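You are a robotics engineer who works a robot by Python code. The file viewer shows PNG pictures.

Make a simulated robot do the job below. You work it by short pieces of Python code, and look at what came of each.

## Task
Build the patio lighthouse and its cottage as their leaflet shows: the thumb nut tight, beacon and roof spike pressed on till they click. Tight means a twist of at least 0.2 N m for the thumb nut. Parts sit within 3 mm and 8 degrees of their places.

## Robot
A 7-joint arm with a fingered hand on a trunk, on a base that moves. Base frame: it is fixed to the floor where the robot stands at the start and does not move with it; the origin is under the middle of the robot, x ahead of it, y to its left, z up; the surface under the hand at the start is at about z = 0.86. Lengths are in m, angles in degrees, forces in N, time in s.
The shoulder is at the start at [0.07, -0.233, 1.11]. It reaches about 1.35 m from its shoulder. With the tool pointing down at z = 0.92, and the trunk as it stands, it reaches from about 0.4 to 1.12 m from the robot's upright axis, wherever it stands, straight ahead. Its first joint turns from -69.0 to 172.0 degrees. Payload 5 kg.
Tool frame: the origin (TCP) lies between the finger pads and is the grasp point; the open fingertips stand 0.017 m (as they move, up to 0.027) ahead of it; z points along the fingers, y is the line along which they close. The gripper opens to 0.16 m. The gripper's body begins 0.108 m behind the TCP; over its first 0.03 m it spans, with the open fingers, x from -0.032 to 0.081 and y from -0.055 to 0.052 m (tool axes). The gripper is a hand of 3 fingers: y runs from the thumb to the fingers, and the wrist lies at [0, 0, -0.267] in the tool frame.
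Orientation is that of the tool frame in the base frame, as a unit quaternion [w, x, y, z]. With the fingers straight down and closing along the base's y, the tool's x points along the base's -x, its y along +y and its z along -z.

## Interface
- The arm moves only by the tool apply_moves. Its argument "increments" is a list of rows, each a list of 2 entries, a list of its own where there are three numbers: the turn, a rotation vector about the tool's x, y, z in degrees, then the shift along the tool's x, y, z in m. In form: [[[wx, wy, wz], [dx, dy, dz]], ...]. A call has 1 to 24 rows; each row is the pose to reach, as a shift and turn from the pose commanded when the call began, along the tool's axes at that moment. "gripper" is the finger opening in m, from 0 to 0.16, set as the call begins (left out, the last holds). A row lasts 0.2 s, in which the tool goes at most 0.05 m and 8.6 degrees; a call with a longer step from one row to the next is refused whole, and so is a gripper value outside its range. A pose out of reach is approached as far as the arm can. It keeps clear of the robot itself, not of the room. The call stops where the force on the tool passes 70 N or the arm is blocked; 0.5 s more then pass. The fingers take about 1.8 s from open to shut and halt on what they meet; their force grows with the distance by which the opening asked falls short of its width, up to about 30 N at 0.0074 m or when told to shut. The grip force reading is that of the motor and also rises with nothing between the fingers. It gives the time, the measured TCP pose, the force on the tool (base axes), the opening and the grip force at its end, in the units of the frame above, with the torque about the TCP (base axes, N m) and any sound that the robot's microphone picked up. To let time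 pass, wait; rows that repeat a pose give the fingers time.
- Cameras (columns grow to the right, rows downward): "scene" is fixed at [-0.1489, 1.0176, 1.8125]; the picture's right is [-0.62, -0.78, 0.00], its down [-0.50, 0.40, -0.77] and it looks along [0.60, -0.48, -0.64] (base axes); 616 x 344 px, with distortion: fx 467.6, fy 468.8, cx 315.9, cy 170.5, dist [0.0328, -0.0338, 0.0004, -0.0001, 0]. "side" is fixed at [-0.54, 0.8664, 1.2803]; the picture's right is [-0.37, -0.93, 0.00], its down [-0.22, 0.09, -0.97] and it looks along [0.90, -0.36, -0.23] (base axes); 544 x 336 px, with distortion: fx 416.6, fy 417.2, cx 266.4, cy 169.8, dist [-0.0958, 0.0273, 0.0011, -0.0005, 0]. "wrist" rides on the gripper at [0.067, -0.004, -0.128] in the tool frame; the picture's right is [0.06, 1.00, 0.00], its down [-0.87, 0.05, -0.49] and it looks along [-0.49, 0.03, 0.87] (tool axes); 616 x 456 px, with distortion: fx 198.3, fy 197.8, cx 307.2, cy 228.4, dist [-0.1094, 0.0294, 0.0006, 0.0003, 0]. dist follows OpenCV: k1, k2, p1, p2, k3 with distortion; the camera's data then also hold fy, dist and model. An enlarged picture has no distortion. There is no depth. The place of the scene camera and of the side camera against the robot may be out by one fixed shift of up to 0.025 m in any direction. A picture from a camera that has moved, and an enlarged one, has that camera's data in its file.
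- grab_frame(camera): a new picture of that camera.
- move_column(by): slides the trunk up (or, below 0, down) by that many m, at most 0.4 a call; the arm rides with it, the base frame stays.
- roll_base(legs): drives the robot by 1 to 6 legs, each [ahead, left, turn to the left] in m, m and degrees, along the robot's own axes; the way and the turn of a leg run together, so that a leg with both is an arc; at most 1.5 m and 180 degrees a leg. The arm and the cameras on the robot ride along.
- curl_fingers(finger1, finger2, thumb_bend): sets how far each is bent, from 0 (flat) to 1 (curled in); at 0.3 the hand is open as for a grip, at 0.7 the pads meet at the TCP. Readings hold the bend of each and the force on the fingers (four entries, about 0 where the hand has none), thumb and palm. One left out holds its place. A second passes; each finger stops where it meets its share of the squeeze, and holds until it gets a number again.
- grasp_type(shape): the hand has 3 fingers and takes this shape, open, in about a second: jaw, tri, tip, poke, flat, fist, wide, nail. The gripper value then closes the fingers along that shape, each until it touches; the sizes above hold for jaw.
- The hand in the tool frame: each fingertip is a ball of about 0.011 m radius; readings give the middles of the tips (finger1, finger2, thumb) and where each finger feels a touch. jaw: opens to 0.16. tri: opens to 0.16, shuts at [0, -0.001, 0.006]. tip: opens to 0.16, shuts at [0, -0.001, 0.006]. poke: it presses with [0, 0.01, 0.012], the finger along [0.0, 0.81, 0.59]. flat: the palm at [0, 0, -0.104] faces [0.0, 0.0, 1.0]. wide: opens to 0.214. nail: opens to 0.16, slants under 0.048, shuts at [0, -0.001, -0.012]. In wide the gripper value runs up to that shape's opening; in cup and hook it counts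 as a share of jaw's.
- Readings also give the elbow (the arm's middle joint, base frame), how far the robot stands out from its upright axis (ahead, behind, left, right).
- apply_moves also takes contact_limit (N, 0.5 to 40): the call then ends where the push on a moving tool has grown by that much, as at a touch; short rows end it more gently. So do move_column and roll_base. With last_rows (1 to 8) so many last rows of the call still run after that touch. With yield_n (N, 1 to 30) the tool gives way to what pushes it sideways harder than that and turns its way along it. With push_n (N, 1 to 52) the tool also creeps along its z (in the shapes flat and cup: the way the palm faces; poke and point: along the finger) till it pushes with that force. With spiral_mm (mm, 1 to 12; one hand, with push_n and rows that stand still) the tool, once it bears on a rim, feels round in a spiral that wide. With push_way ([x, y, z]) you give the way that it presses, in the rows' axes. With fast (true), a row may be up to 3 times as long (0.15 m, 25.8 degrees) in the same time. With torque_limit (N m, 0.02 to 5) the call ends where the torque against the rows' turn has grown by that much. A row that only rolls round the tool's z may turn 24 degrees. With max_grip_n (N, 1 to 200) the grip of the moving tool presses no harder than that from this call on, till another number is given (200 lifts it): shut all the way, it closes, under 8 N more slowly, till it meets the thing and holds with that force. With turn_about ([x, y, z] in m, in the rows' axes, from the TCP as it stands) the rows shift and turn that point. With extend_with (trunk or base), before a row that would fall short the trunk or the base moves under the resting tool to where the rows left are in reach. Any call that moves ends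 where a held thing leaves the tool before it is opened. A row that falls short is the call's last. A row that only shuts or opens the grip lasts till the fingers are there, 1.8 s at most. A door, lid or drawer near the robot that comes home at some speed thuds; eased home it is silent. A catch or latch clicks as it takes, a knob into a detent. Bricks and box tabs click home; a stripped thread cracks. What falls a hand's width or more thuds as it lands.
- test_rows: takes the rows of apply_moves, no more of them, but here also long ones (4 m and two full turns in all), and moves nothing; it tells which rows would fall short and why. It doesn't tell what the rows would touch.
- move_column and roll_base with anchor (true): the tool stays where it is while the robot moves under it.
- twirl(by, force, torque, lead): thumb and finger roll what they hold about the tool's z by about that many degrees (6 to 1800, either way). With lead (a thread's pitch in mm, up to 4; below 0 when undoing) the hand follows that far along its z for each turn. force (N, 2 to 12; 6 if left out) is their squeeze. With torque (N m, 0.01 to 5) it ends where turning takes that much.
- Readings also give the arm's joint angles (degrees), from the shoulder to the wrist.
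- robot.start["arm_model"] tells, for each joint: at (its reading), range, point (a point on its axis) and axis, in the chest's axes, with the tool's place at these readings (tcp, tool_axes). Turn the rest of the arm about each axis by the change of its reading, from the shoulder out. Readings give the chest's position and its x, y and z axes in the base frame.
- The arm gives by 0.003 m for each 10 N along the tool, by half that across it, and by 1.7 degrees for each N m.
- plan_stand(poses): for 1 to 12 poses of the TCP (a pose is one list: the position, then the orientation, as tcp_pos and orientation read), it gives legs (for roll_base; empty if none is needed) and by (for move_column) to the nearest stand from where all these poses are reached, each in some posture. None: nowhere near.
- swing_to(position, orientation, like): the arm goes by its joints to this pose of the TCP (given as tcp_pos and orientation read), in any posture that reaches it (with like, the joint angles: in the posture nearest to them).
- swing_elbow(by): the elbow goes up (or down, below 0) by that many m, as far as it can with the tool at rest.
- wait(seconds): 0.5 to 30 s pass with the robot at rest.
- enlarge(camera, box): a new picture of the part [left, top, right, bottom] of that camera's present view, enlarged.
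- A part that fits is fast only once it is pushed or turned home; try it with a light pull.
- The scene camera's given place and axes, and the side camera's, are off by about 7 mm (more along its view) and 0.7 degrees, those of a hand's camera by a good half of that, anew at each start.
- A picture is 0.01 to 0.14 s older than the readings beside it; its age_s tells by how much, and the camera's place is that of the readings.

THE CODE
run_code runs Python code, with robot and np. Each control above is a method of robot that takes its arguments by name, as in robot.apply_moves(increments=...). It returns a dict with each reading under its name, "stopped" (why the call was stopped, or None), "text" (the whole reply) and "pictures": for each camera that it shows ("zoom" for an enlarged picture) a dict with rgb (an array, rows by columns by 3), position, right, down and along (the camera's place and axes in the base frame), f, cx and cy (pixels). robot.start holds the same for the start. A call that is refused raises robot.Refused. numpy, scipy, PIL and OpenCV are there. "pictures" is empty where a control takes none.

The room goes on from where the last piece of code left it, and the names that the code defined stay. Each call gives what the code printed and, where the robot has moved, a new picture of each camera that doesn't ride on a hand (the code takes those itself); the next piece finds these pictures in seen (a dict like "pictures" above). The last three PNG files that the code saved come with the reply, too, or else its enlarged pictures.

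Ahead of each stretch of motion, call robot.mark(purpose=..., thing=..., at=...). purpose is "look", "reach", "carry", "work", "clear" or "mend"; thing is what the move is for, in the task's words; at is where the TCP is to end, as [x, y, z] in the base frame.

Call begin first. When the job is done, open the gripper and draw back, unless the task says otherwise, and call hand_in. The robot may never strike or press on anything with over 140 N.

Request:
begin()

```text
The code runs in /workdir/runs/start0.
clock: 0.0
tcp_pos: [0.6769, 0.1506, 1.0967]
orientation: [-0.001, 0.0, 1.0, 0.0]
wrist_force: [-1.3, 0.2, -1.0]
wrist_torque: [-0.01, -0.03, 0.0]
finger_gap: 0.1599
grasp_force: 0.0
shape: jaw
bend: [0.3, 0.3, 0.3]
finger forces: [0.0, 0.0, 0.0, 0.0, 0.1, 0.0]
fingertips: [[0.0153, 0.0899, 0.0069], [-0.0149, 0.0903, 0.0071], [-0.0001, -0.0914, 0.0043]]
joint angles: [128.4, 6.1, -99.8, 91.7, -83.7, 37.8, 84.4]
elbow: [0.5165, -0.2545, 1.4532]
trunk travel left (down, up): [-0.5, 0.44]
robot x, y, heading: [-0.0014, 0.0035, 0.3]
stands out: [0.734, 0.28, 0.28, 0.331]
chest position: [0.0051, -0.0018, 1.1103]
chest axes: [[1.0, -0.0004, -0.0045], [0.0004, 1.0, 0.0016], [0.0045, -0.0016, 1.0]]
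at 0 s; pictures: scene, side
```

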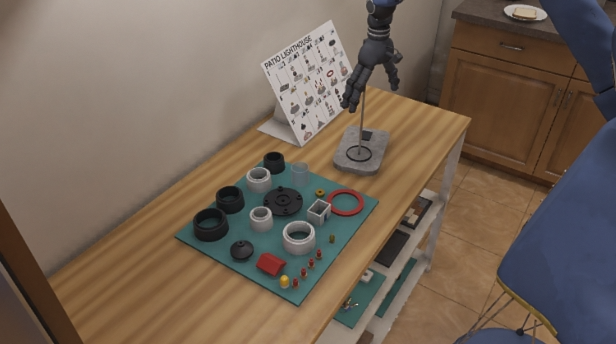

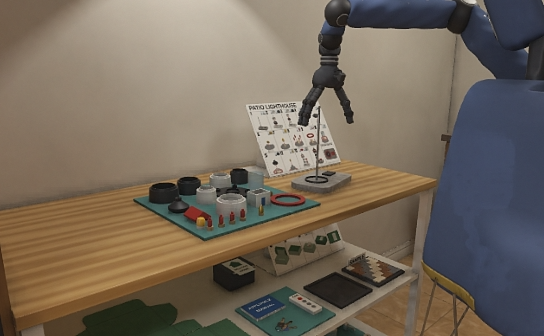

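```python
from PIL import Image
import cv2
def save(p, name):
    Image.fromarray(p['rgb'] if isinstance(p,dict) else p).save(name)
print(robot.start.keys())
print(robot.start['arm_model'])
r = robot.enlarge(camera='scene', box=[255,15,365,150])
z=r['pictures']['zoom']; print({k:(v if k!='rgb' else v.shape) for k,v in z.items()})
print(r['text'])
save(z,'a.png')
r = robot.enlarge(camera='side', box=[240,95,345,185]); save(r['pictures']['zoom'],'b.png')
r = robot.grab_frame(camera='wrist'); save(r['pictures']['wrist'],'c.png')
print({k:(v if k!='rgb' else v.shape) for k,v in r['pictures']['wrist'].items()})
```

```text
dict_keys(['stopped', 'text', 'clock', 'tcp_pos', 'orientation', 'wrist_force', 'wrist_torque', 'finger_gap', 'grasp_force', 'shape', 'bend', 'finger forces', 'fingertips', 'joint angles', 'elbow', 'trunk travel left (down, up)', 'robot x, y, heading', 'stands out', 'chest position', 'chest axes', 'pictures', 'arm_model'])
{'at': [128.43, 6.07, -99.82, 91.67, -83.71, 37.81, 84.39], 'range': [[-66.0, 170.0], [-23.0, 147.0], [-147.0, 147.0], [2.0, 144.0], [-84.0, 84.0], [-115.0, 115.0], [-172.0, 172.0]], 'point': [[0.065, -0.1435, 0.0011], [0.065, -0.2315, 0.0012], [0.1958, -0.2491, 0.1059], [0.508, -0.2534, 0.3477], [0.6075, 0.1605, 0.3339], [0.6656, 0.1546, 0.2599], [0.666, 0.1545, 0.2049]], 'axis': [[0.0, -1.0, 0.0016], [0.625, -0.0012, -0.7806], [0.7762, -0.1047, 0.6217], [-0.6018, 0.1708, 0.7802], [0.7814, -0.0761, 0.6194], [0.0982, 0.9952, -0.0016], [0.0079, -0.0024, -1.0]], 'slides': [False, False, False, False, False, False, False], 'tcp': [0.6677, 0.154, -0.0068], 'tool_axes': [[-1.0, 0.0003, -0.0079], [0.0004, 1.0, -0.0024], [0.0079, -0.0024, -1.0]]}
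{'position': array([-0.1489,  1.0176,  1.8125]), 'right': array([-0.6238, -0.7816,  0.    ]), 'down': array([-0.4982,  0.3977, -0.7705]), 'along': array([ 0.6022, -0.4807, -0.6374]), 'f': 1207.1, 'cx': 323.1, 'cy': 399.1, 'age_s': 0.043, 'rgb': (346, 616, 3)}
2.58 times; it has an f, cx and cy of its own
{'position': array([0.6124, 0.1457, 1.2257]), 'right': array([-0.0602,  0.9982,  0.0025]), 'down': array([0.8699, 0.0513, 0.4907]), 'along': array([ 0.4896,  0.0317, -0.8714]), 'f': 198.3, 'cx': 307.2, 'cy': 228.4, 'fy': 197.8, 'dist': array([-0.1094,  0.0294,  0.0006,  0.0003,  0.    ]), 'model': 'radial', 'age_s': 0.034, 'rgb': (456, 616, 3)}
at 0 s; pictures: a.png, b.png, c.png
```

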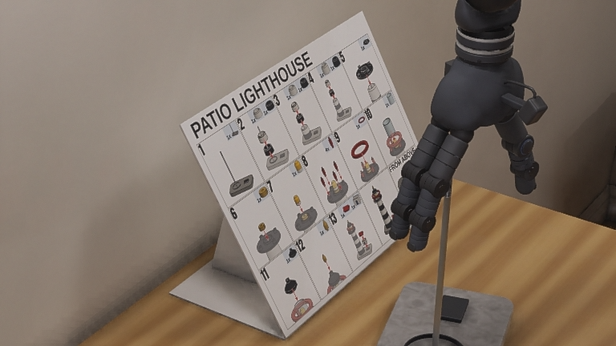

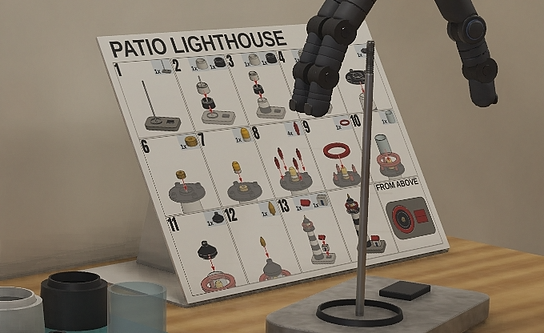

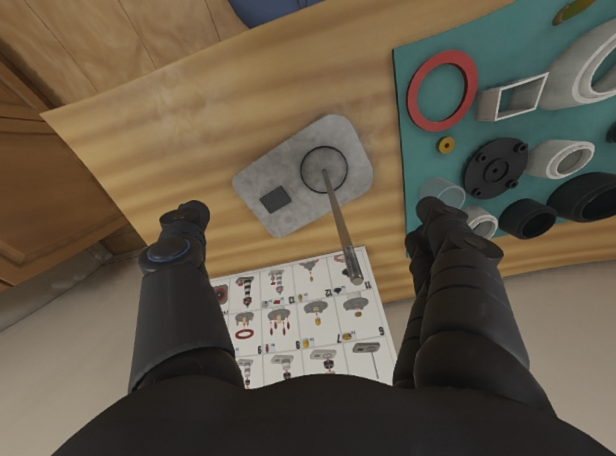

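```python
def zoom(cam, box, name=None, up=1):
    r = robot.enlarge(camera=cam, box=box)
    z = r['pictures']['zoom']
    if name:
        im = Image.fromarray(z['rgb'])
        if up!=1: im = im.resize((int(im.width*up), int(im.height*up)), Image.LANCZOS)
        im.save(name)
    return z
z=zoom('side',[245,108,305,145],'a.png',2)
z=zoom('side',[255,135,320,180],'b.png',2)
z=zoom('scene',[270,25,345,85],'c.png',2)
```

```text
at 0 s; pictures: a.png, b.png, c.png
```

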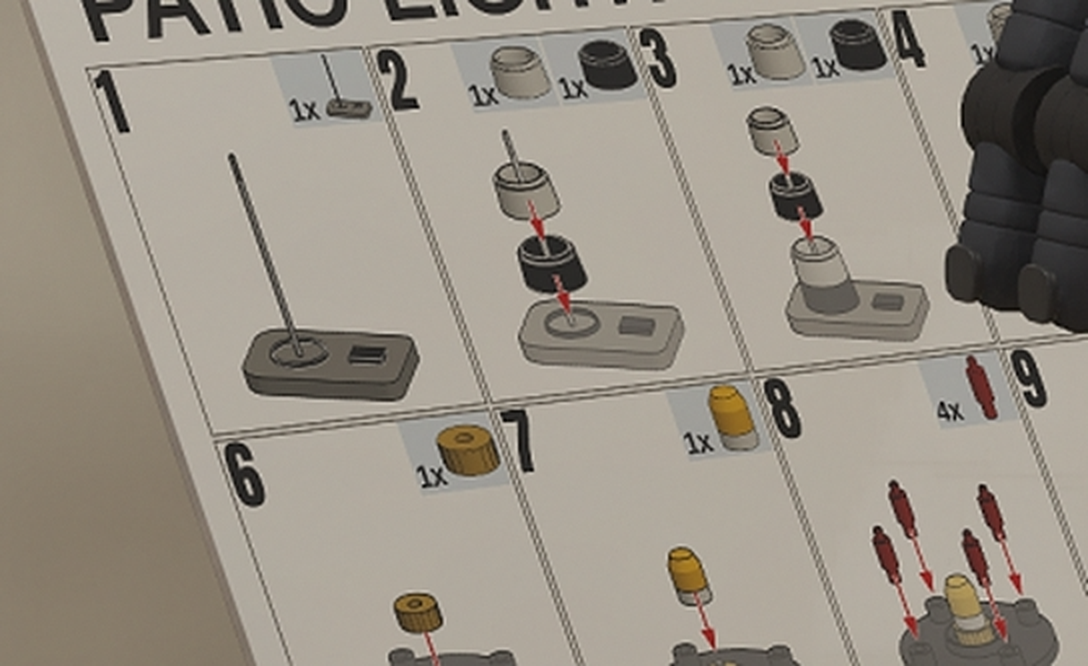

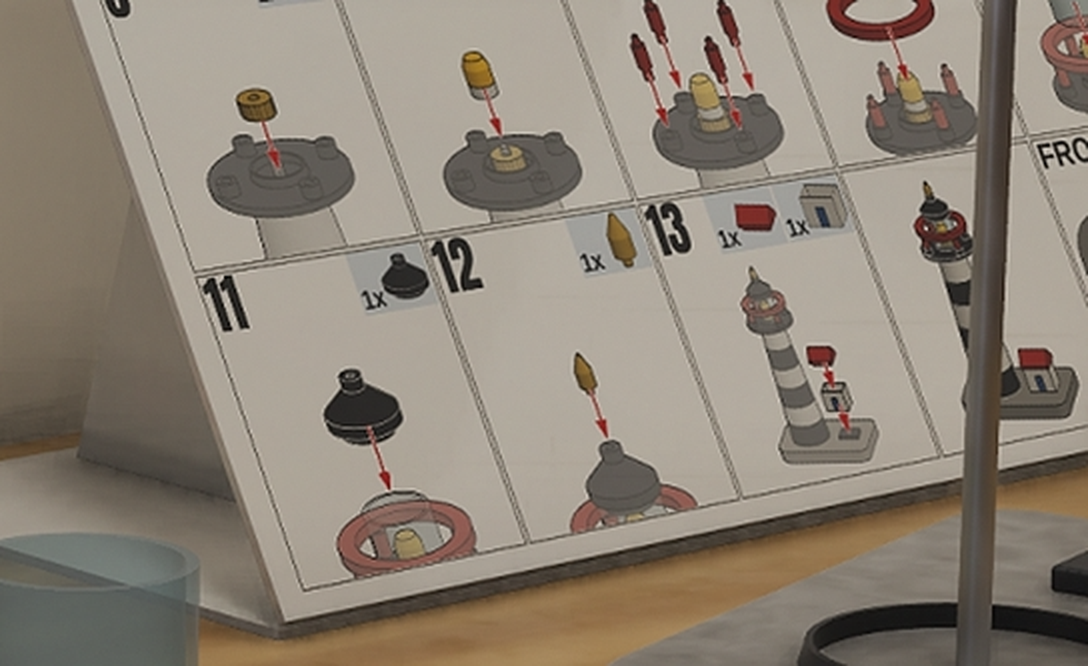

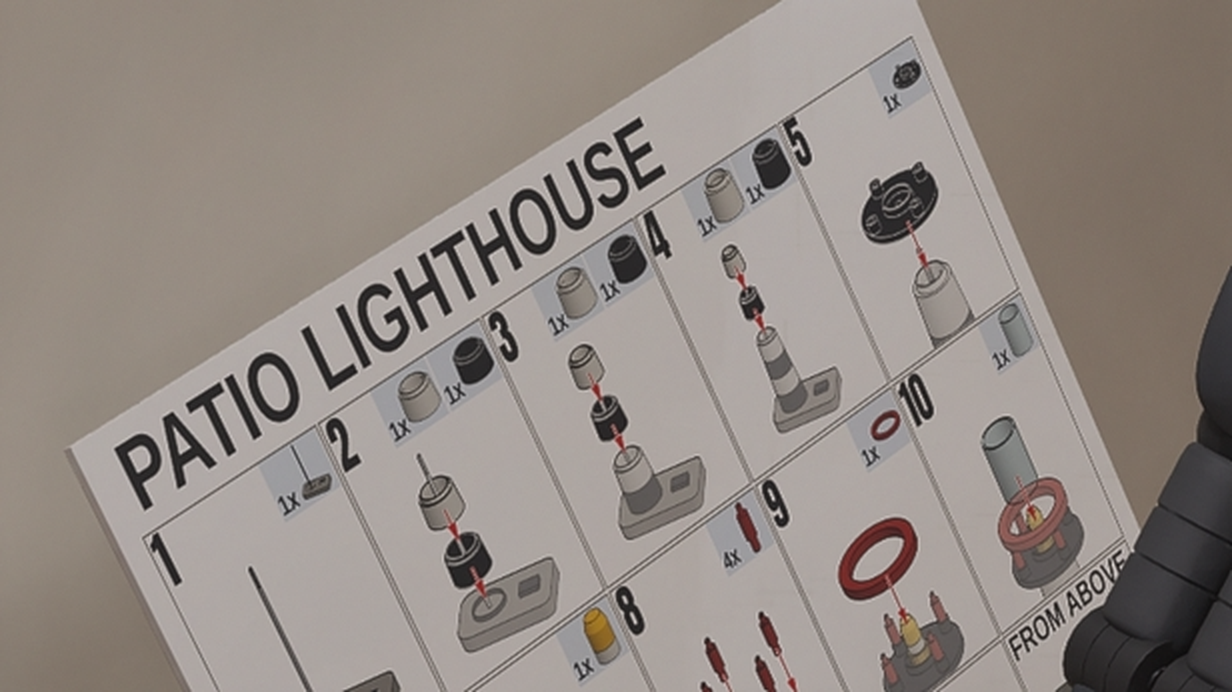

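```python
z=zoom('side',[295,128,345,180],'a.png',2)
z=zoom('scene',[170,145,385,305],'b.png',2)
z=zoom('side',[140,160,325,245],'c.png',2)
```

```text
at 0 s; pictures: a.png, b.png, c.png
```

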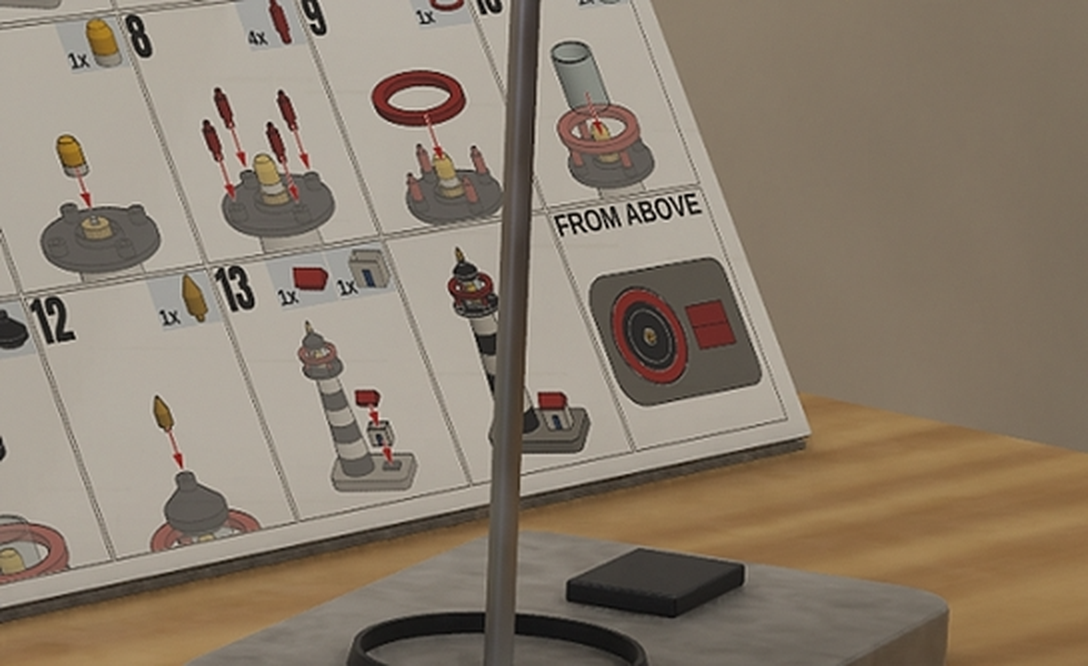

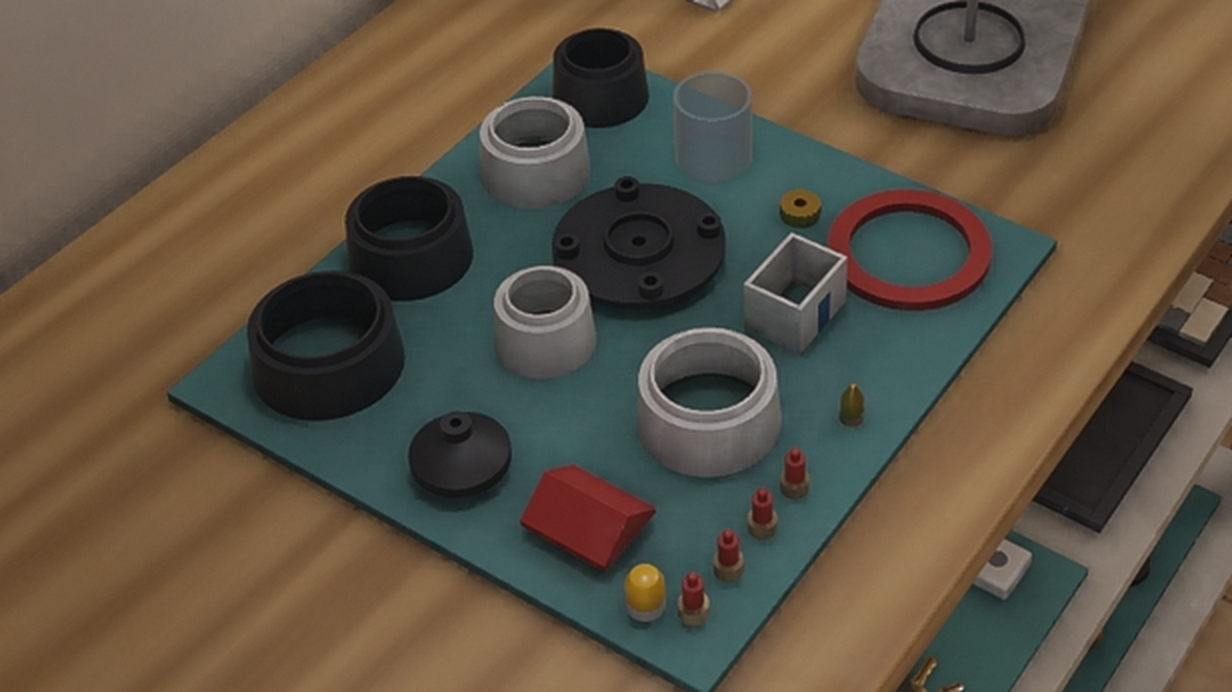

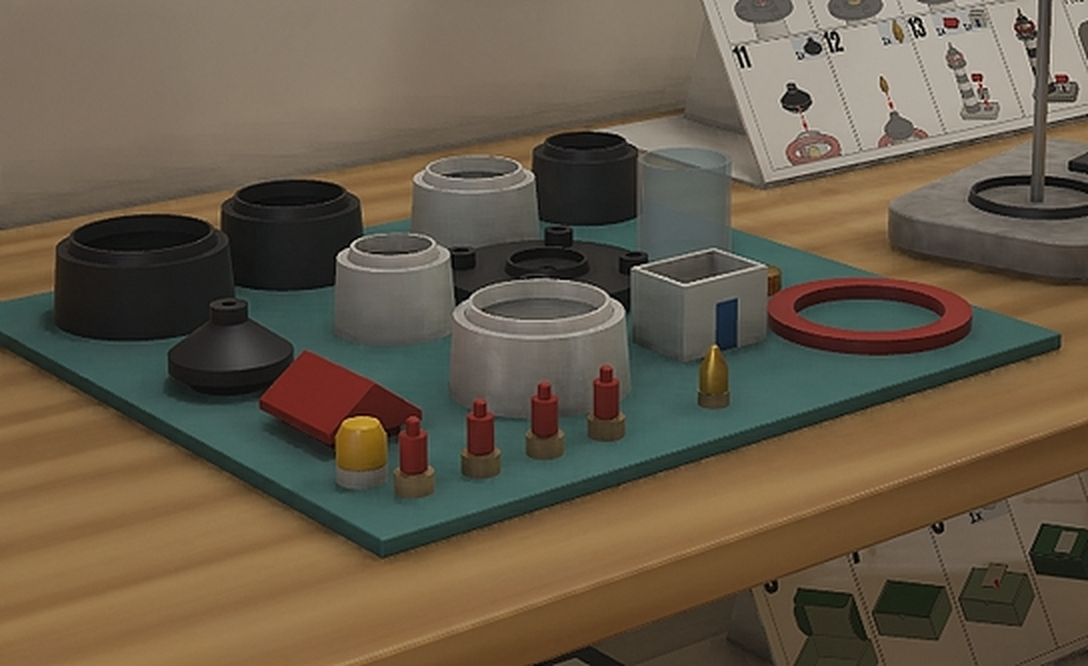

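```python
Z={}
Z['s1']=zoom('scene',[185,175,285,245],'a.png',2)
Z['s2']=zoom('scene',[240,145,340,215],'b.png',2)
Z['s3']=zoom('scene',[250,215,350,295],'c.png',2)
for k,z in Z.items(): print(k,z['f'],z['cx'],z['cy'],z['rgb'].shape)
```

```text
s1 2320.7 708.5 -22.1 (346, 616, 3)
s2 2323.4 436.4 126.1 (346, 616, 3)
s3 2036.2 377.0 -193.2 (346, 616, 3)
at 0 s; pictures: a.png, b.png, c.png
```

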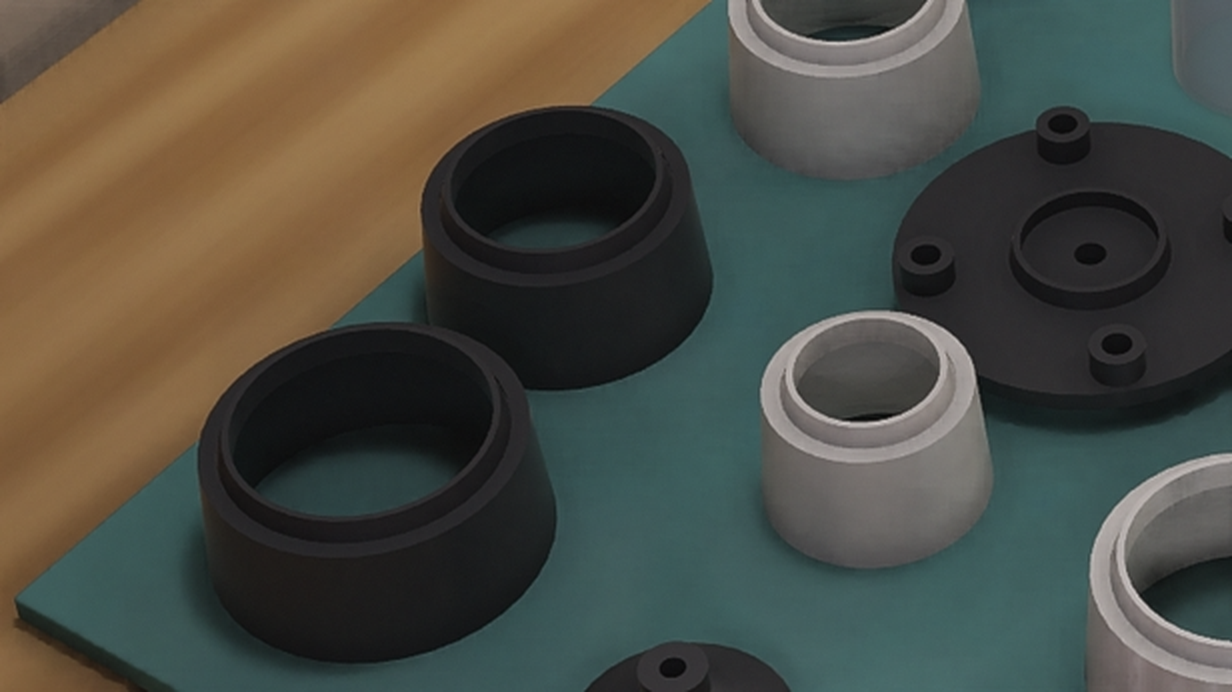

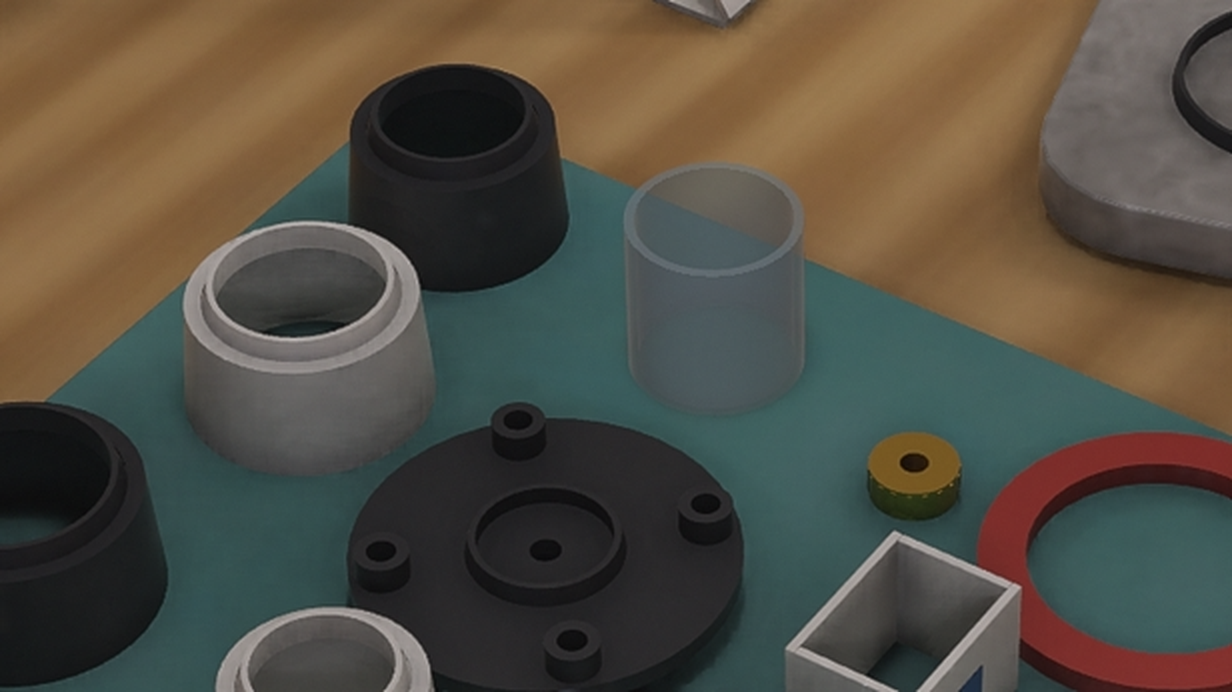

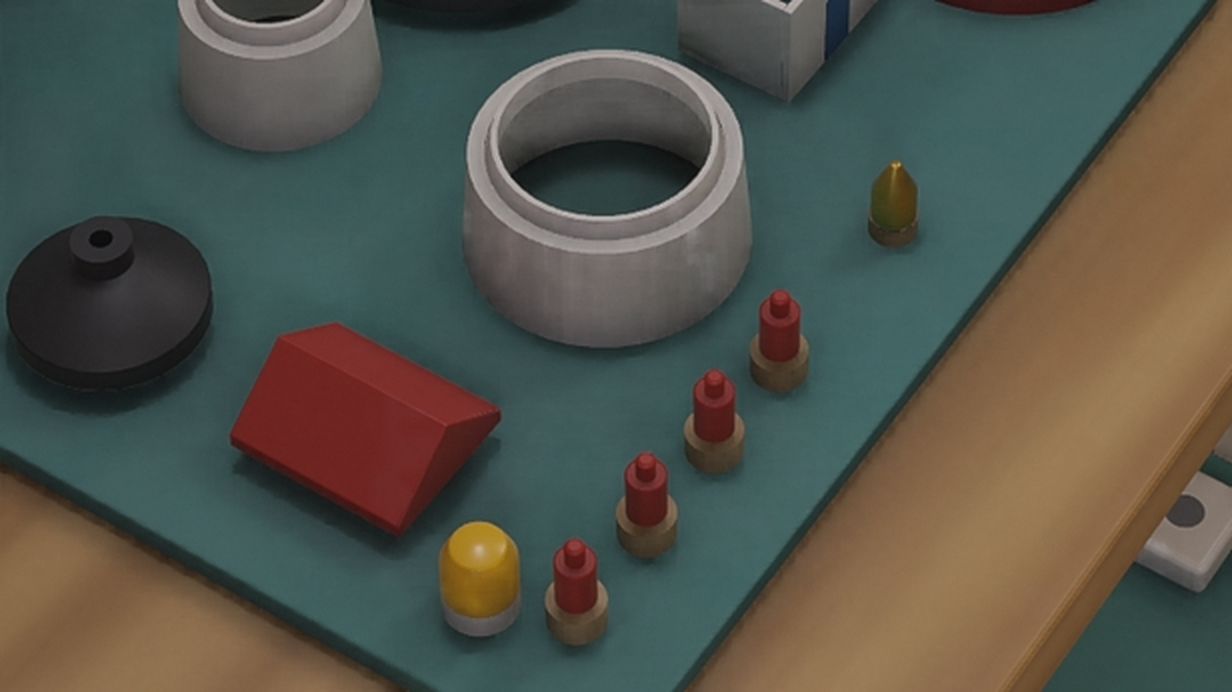

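```python
Z['w1']=zoom('wrist',[225,105,385,245],'a.png',2)
Z['w2']=zoom('wrist',[385,35,555,165],'b.png',2)
Z['w3']=zoom('wrist',[420,120,616,260],'c.png',2)
for k,z in Z.items(): print(k,z['f'],z['cx'],z['cy'],z['rgb'].shape, z['position'],z['along'])
```

```text
s1 2320.7 708.5 -22.1 (346, 616, 3) [-0.1489  1.0176  1.8125] [ 0.6022 -0.4807 -0.6374]
s2 2323.4 436.4 126.1 (346, 616, 3) [-0.1489  1.0176  1.8125] [ 0.6022 -0.4807 -0.6374]
s3 2036.2 377.0 -193.2 (346, 616, 3) [-0.1489  1.0176  1.8125] [ 0.6022 -0.4807 -0.6374]
w1 608.9 315.5 403.5 (456, 616, 3) [0.6124 0.1457 1.2257] [ 0.4896  0.0317 -0.8714]
w2 599.6 -229.3 653.4 (456, 616, 3) [0.6124 0.1457 1.2257] [ 0.4896  0.0317 -0.8714]
w3 566.6 -334.4 351.0 (456, 616, 3) [0.6124 0.1457 1.2257] [ 0.4896  0.0317 -0.8714]
at 0 s; pictures: a.png, b.png, c.png
```

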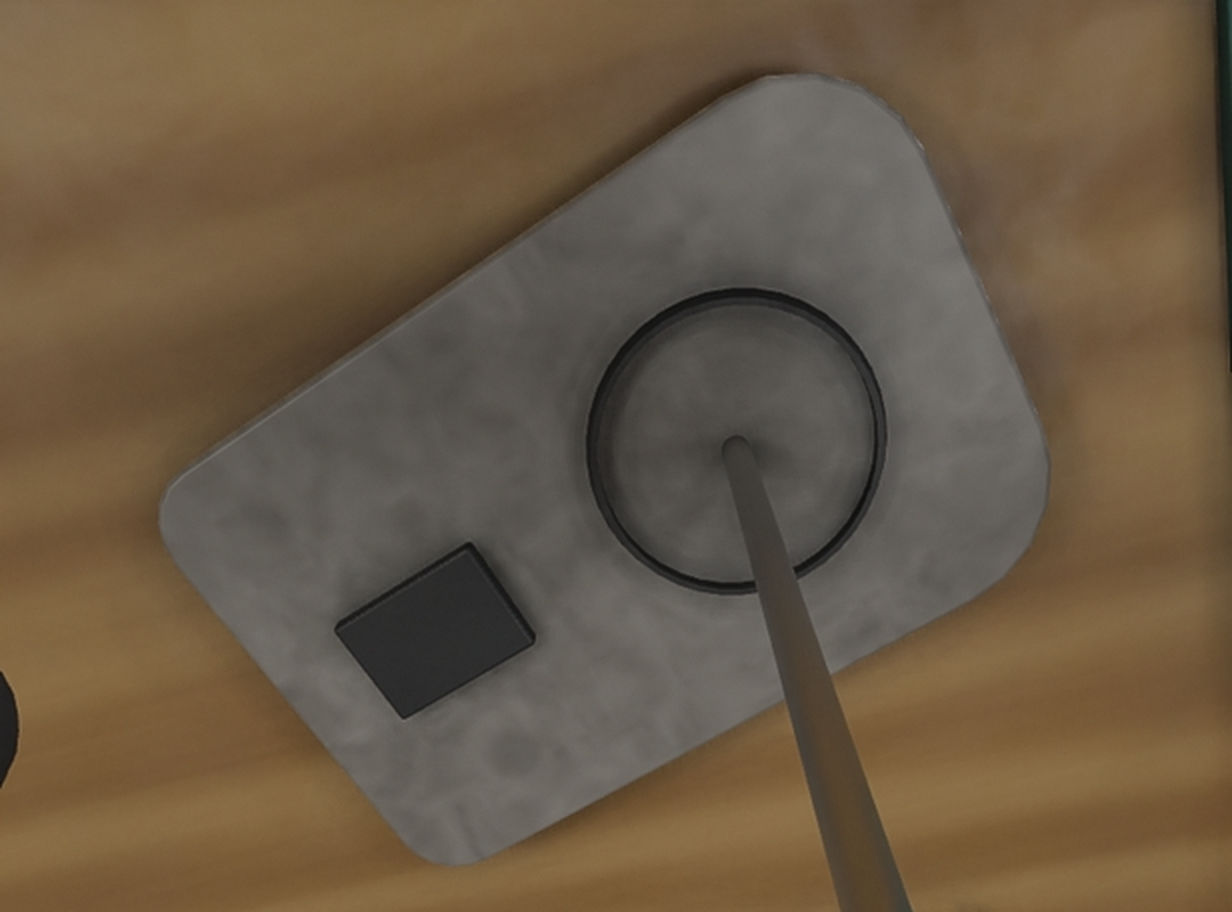

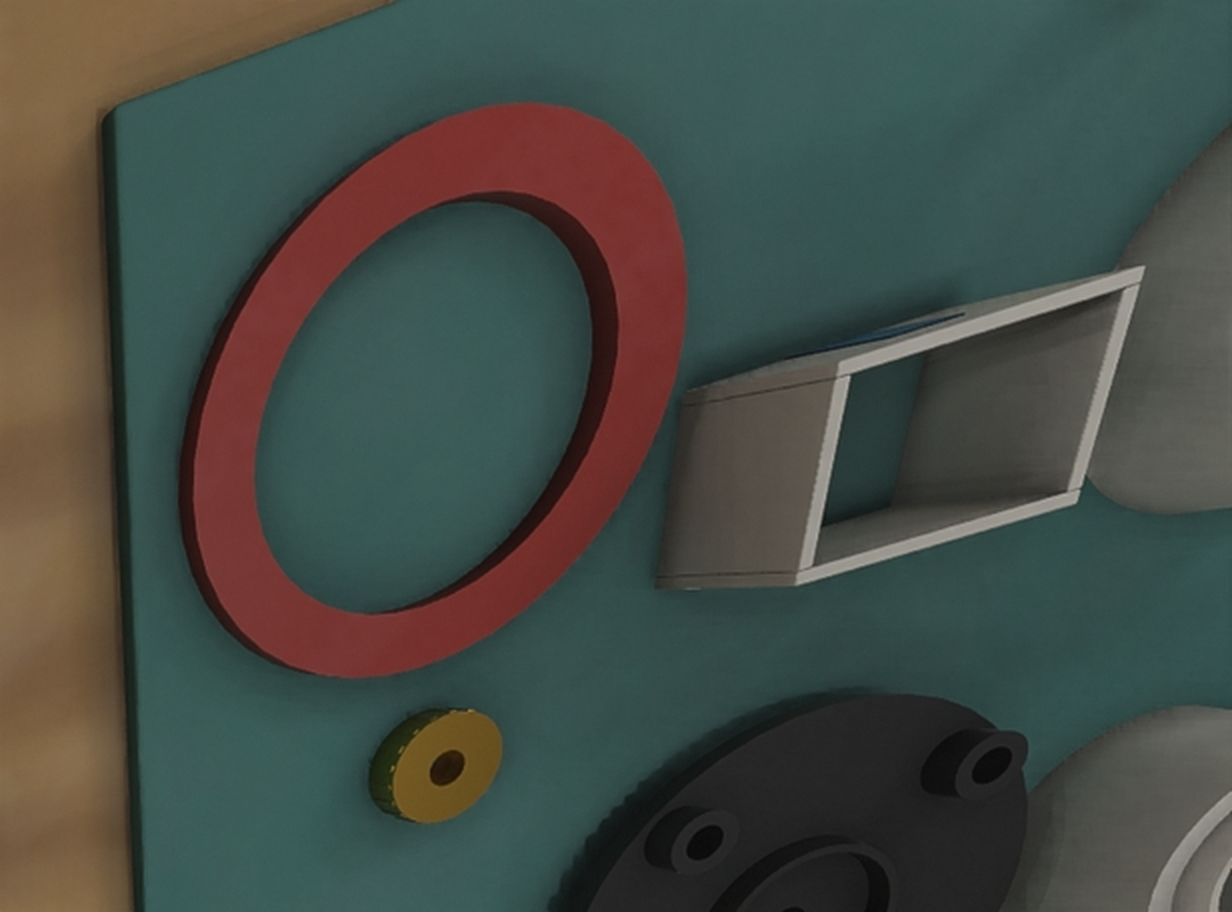

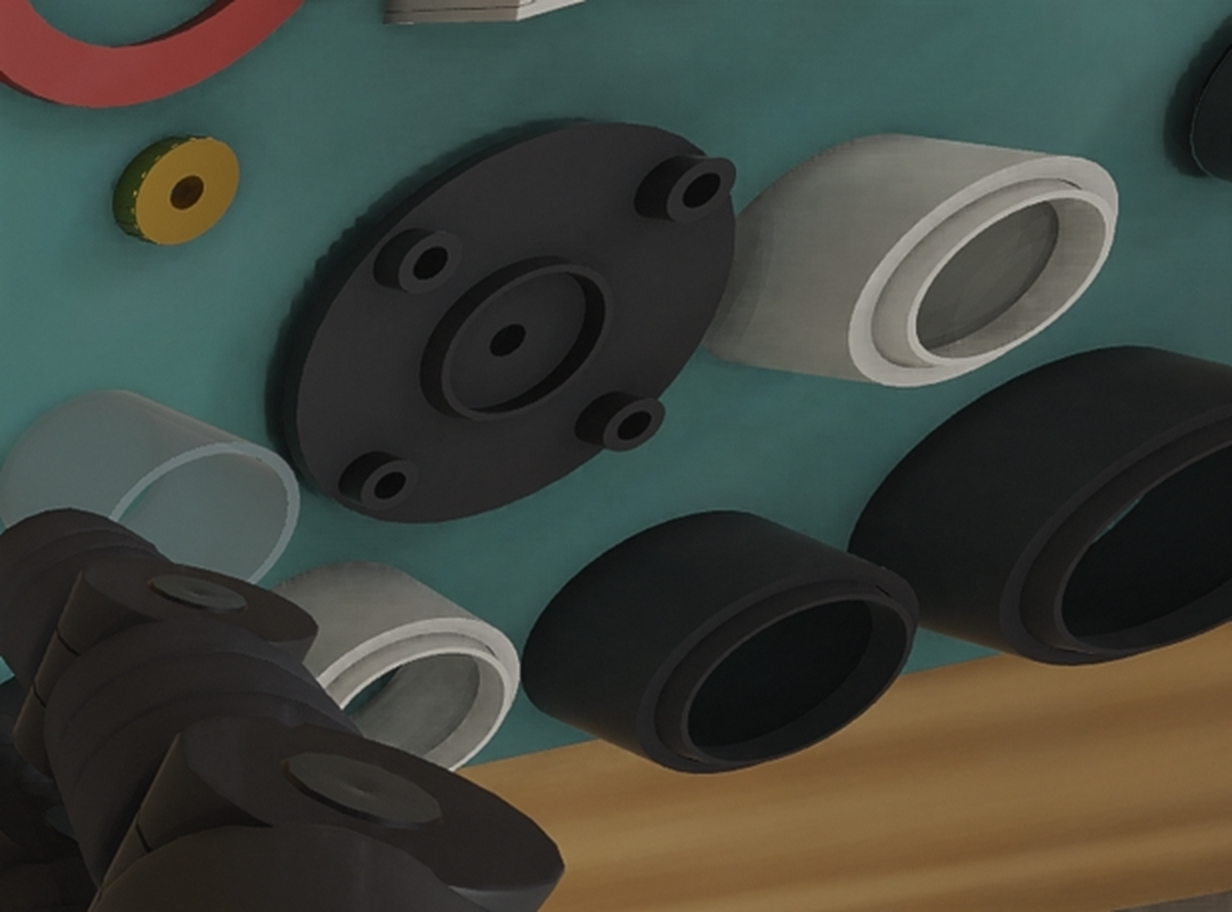

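```python
Z['s4']=zoom('scene',[325,115,400,180],'a.png',2)
Z['s5']=zoom('scene',[295,180,385,235],'b.png',2)
Z['d1']=zoom('side',[280,100,360,195],'c.png',2)
for k,z in Z.items(): print(k,z['f'],z['cx'],z['cy'],z['rgb'].shape)
```

```text
s1 2320.7 708.5 -22.1 (346, 616, 3)
s2 2323.4 436.4 126.1 (346, 616, 3)
s3 2036.2 377.0 -193.2 (346, 616, 3)
w1 608.9 315.5 403.5 (456, 616, 3)
w2 599.6 -229.3 653.4 (456, 616, 3)
w3 566.6 -334.4 351.0 (456, 616, 3)
s4 2499.7 59.1 295.5 (346, 616, 3)
s5 2955.5 155.7 -59.7 (346, 616, 3)
d1 1451.6 83.7 244.7 (333, 544, 3)
at 0 s; pictures: a.png, b.png, c.png
```

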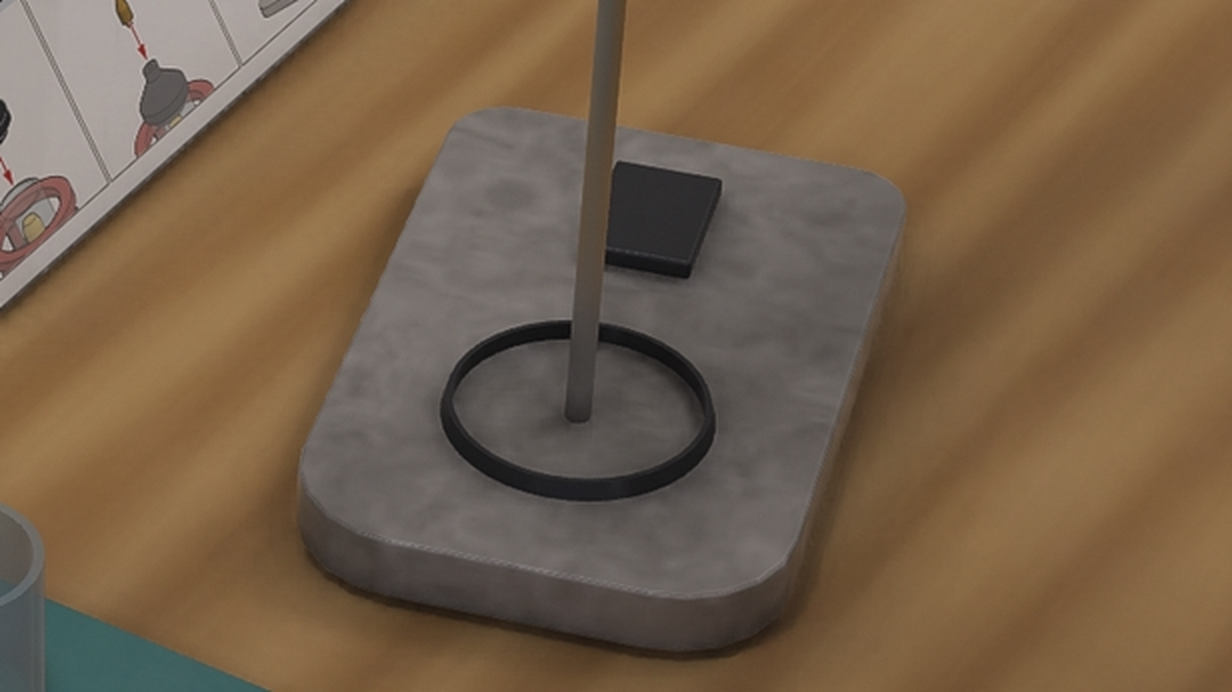

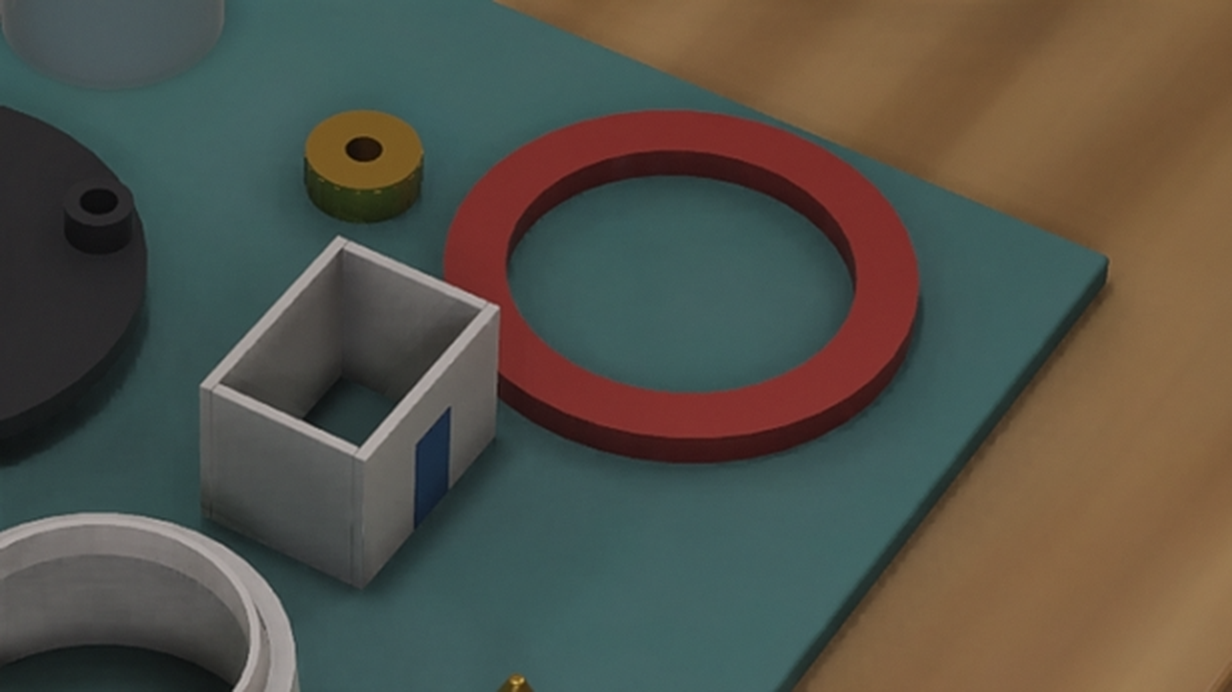

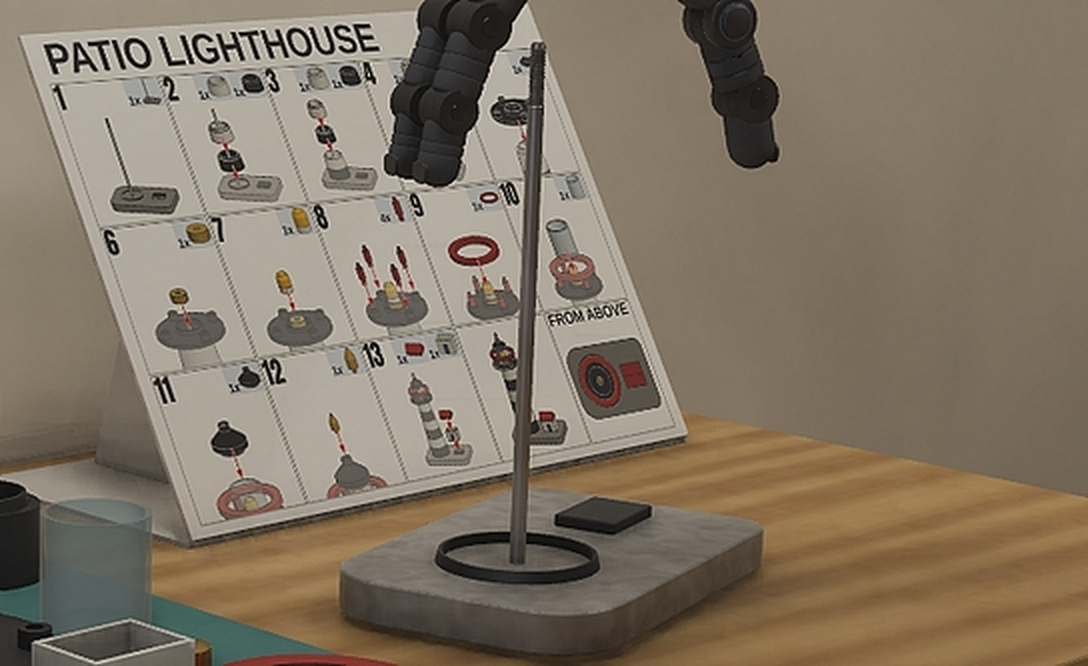

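```python
Z['d2']=zoom('side',[235,175,325,215],'a.png',2)
Z['d3']=zoom('side',[165,190,255,243],'b.png',2)
Z['w4']=zoom('wrist',[310,225,400,300],'c.png',2)
for k,z in Z.items(): print(k,z['f'],z['cx'],z['cy'],z['rgb'].shape)
```

```text
s1 2320.7 708.5 -22.1 (346, 616, 3)
s2 2323.4 436.4 126.1 (346, 616, 3)
s3 2036.2 377.0 -193.2 (346, 616, 3)
w1 608.9 315.5 403.5 (456, 616, 3)
w2 599.6 -229.3 653.4 (456, 616, 3)
w3 566.6 -334.4 351.0 (456, 616, 3)
s4 2499.7 59.1 295.5 (346, 616, 3)
s5 2955.5 155.7 -59.7 (346, 616, 3)
d1 1451.6 83.7 244.7 (333, 544, 3)
d2 2512.0 189.3 14.1 (333, 544, 3)
d3 2495.2 612.0 -114.8 (333, 544, 3)
w4 1158.2 18.8 20.7 (456, 616, 3)
at 0 s; pictures: a.png, b.png, c.png
```

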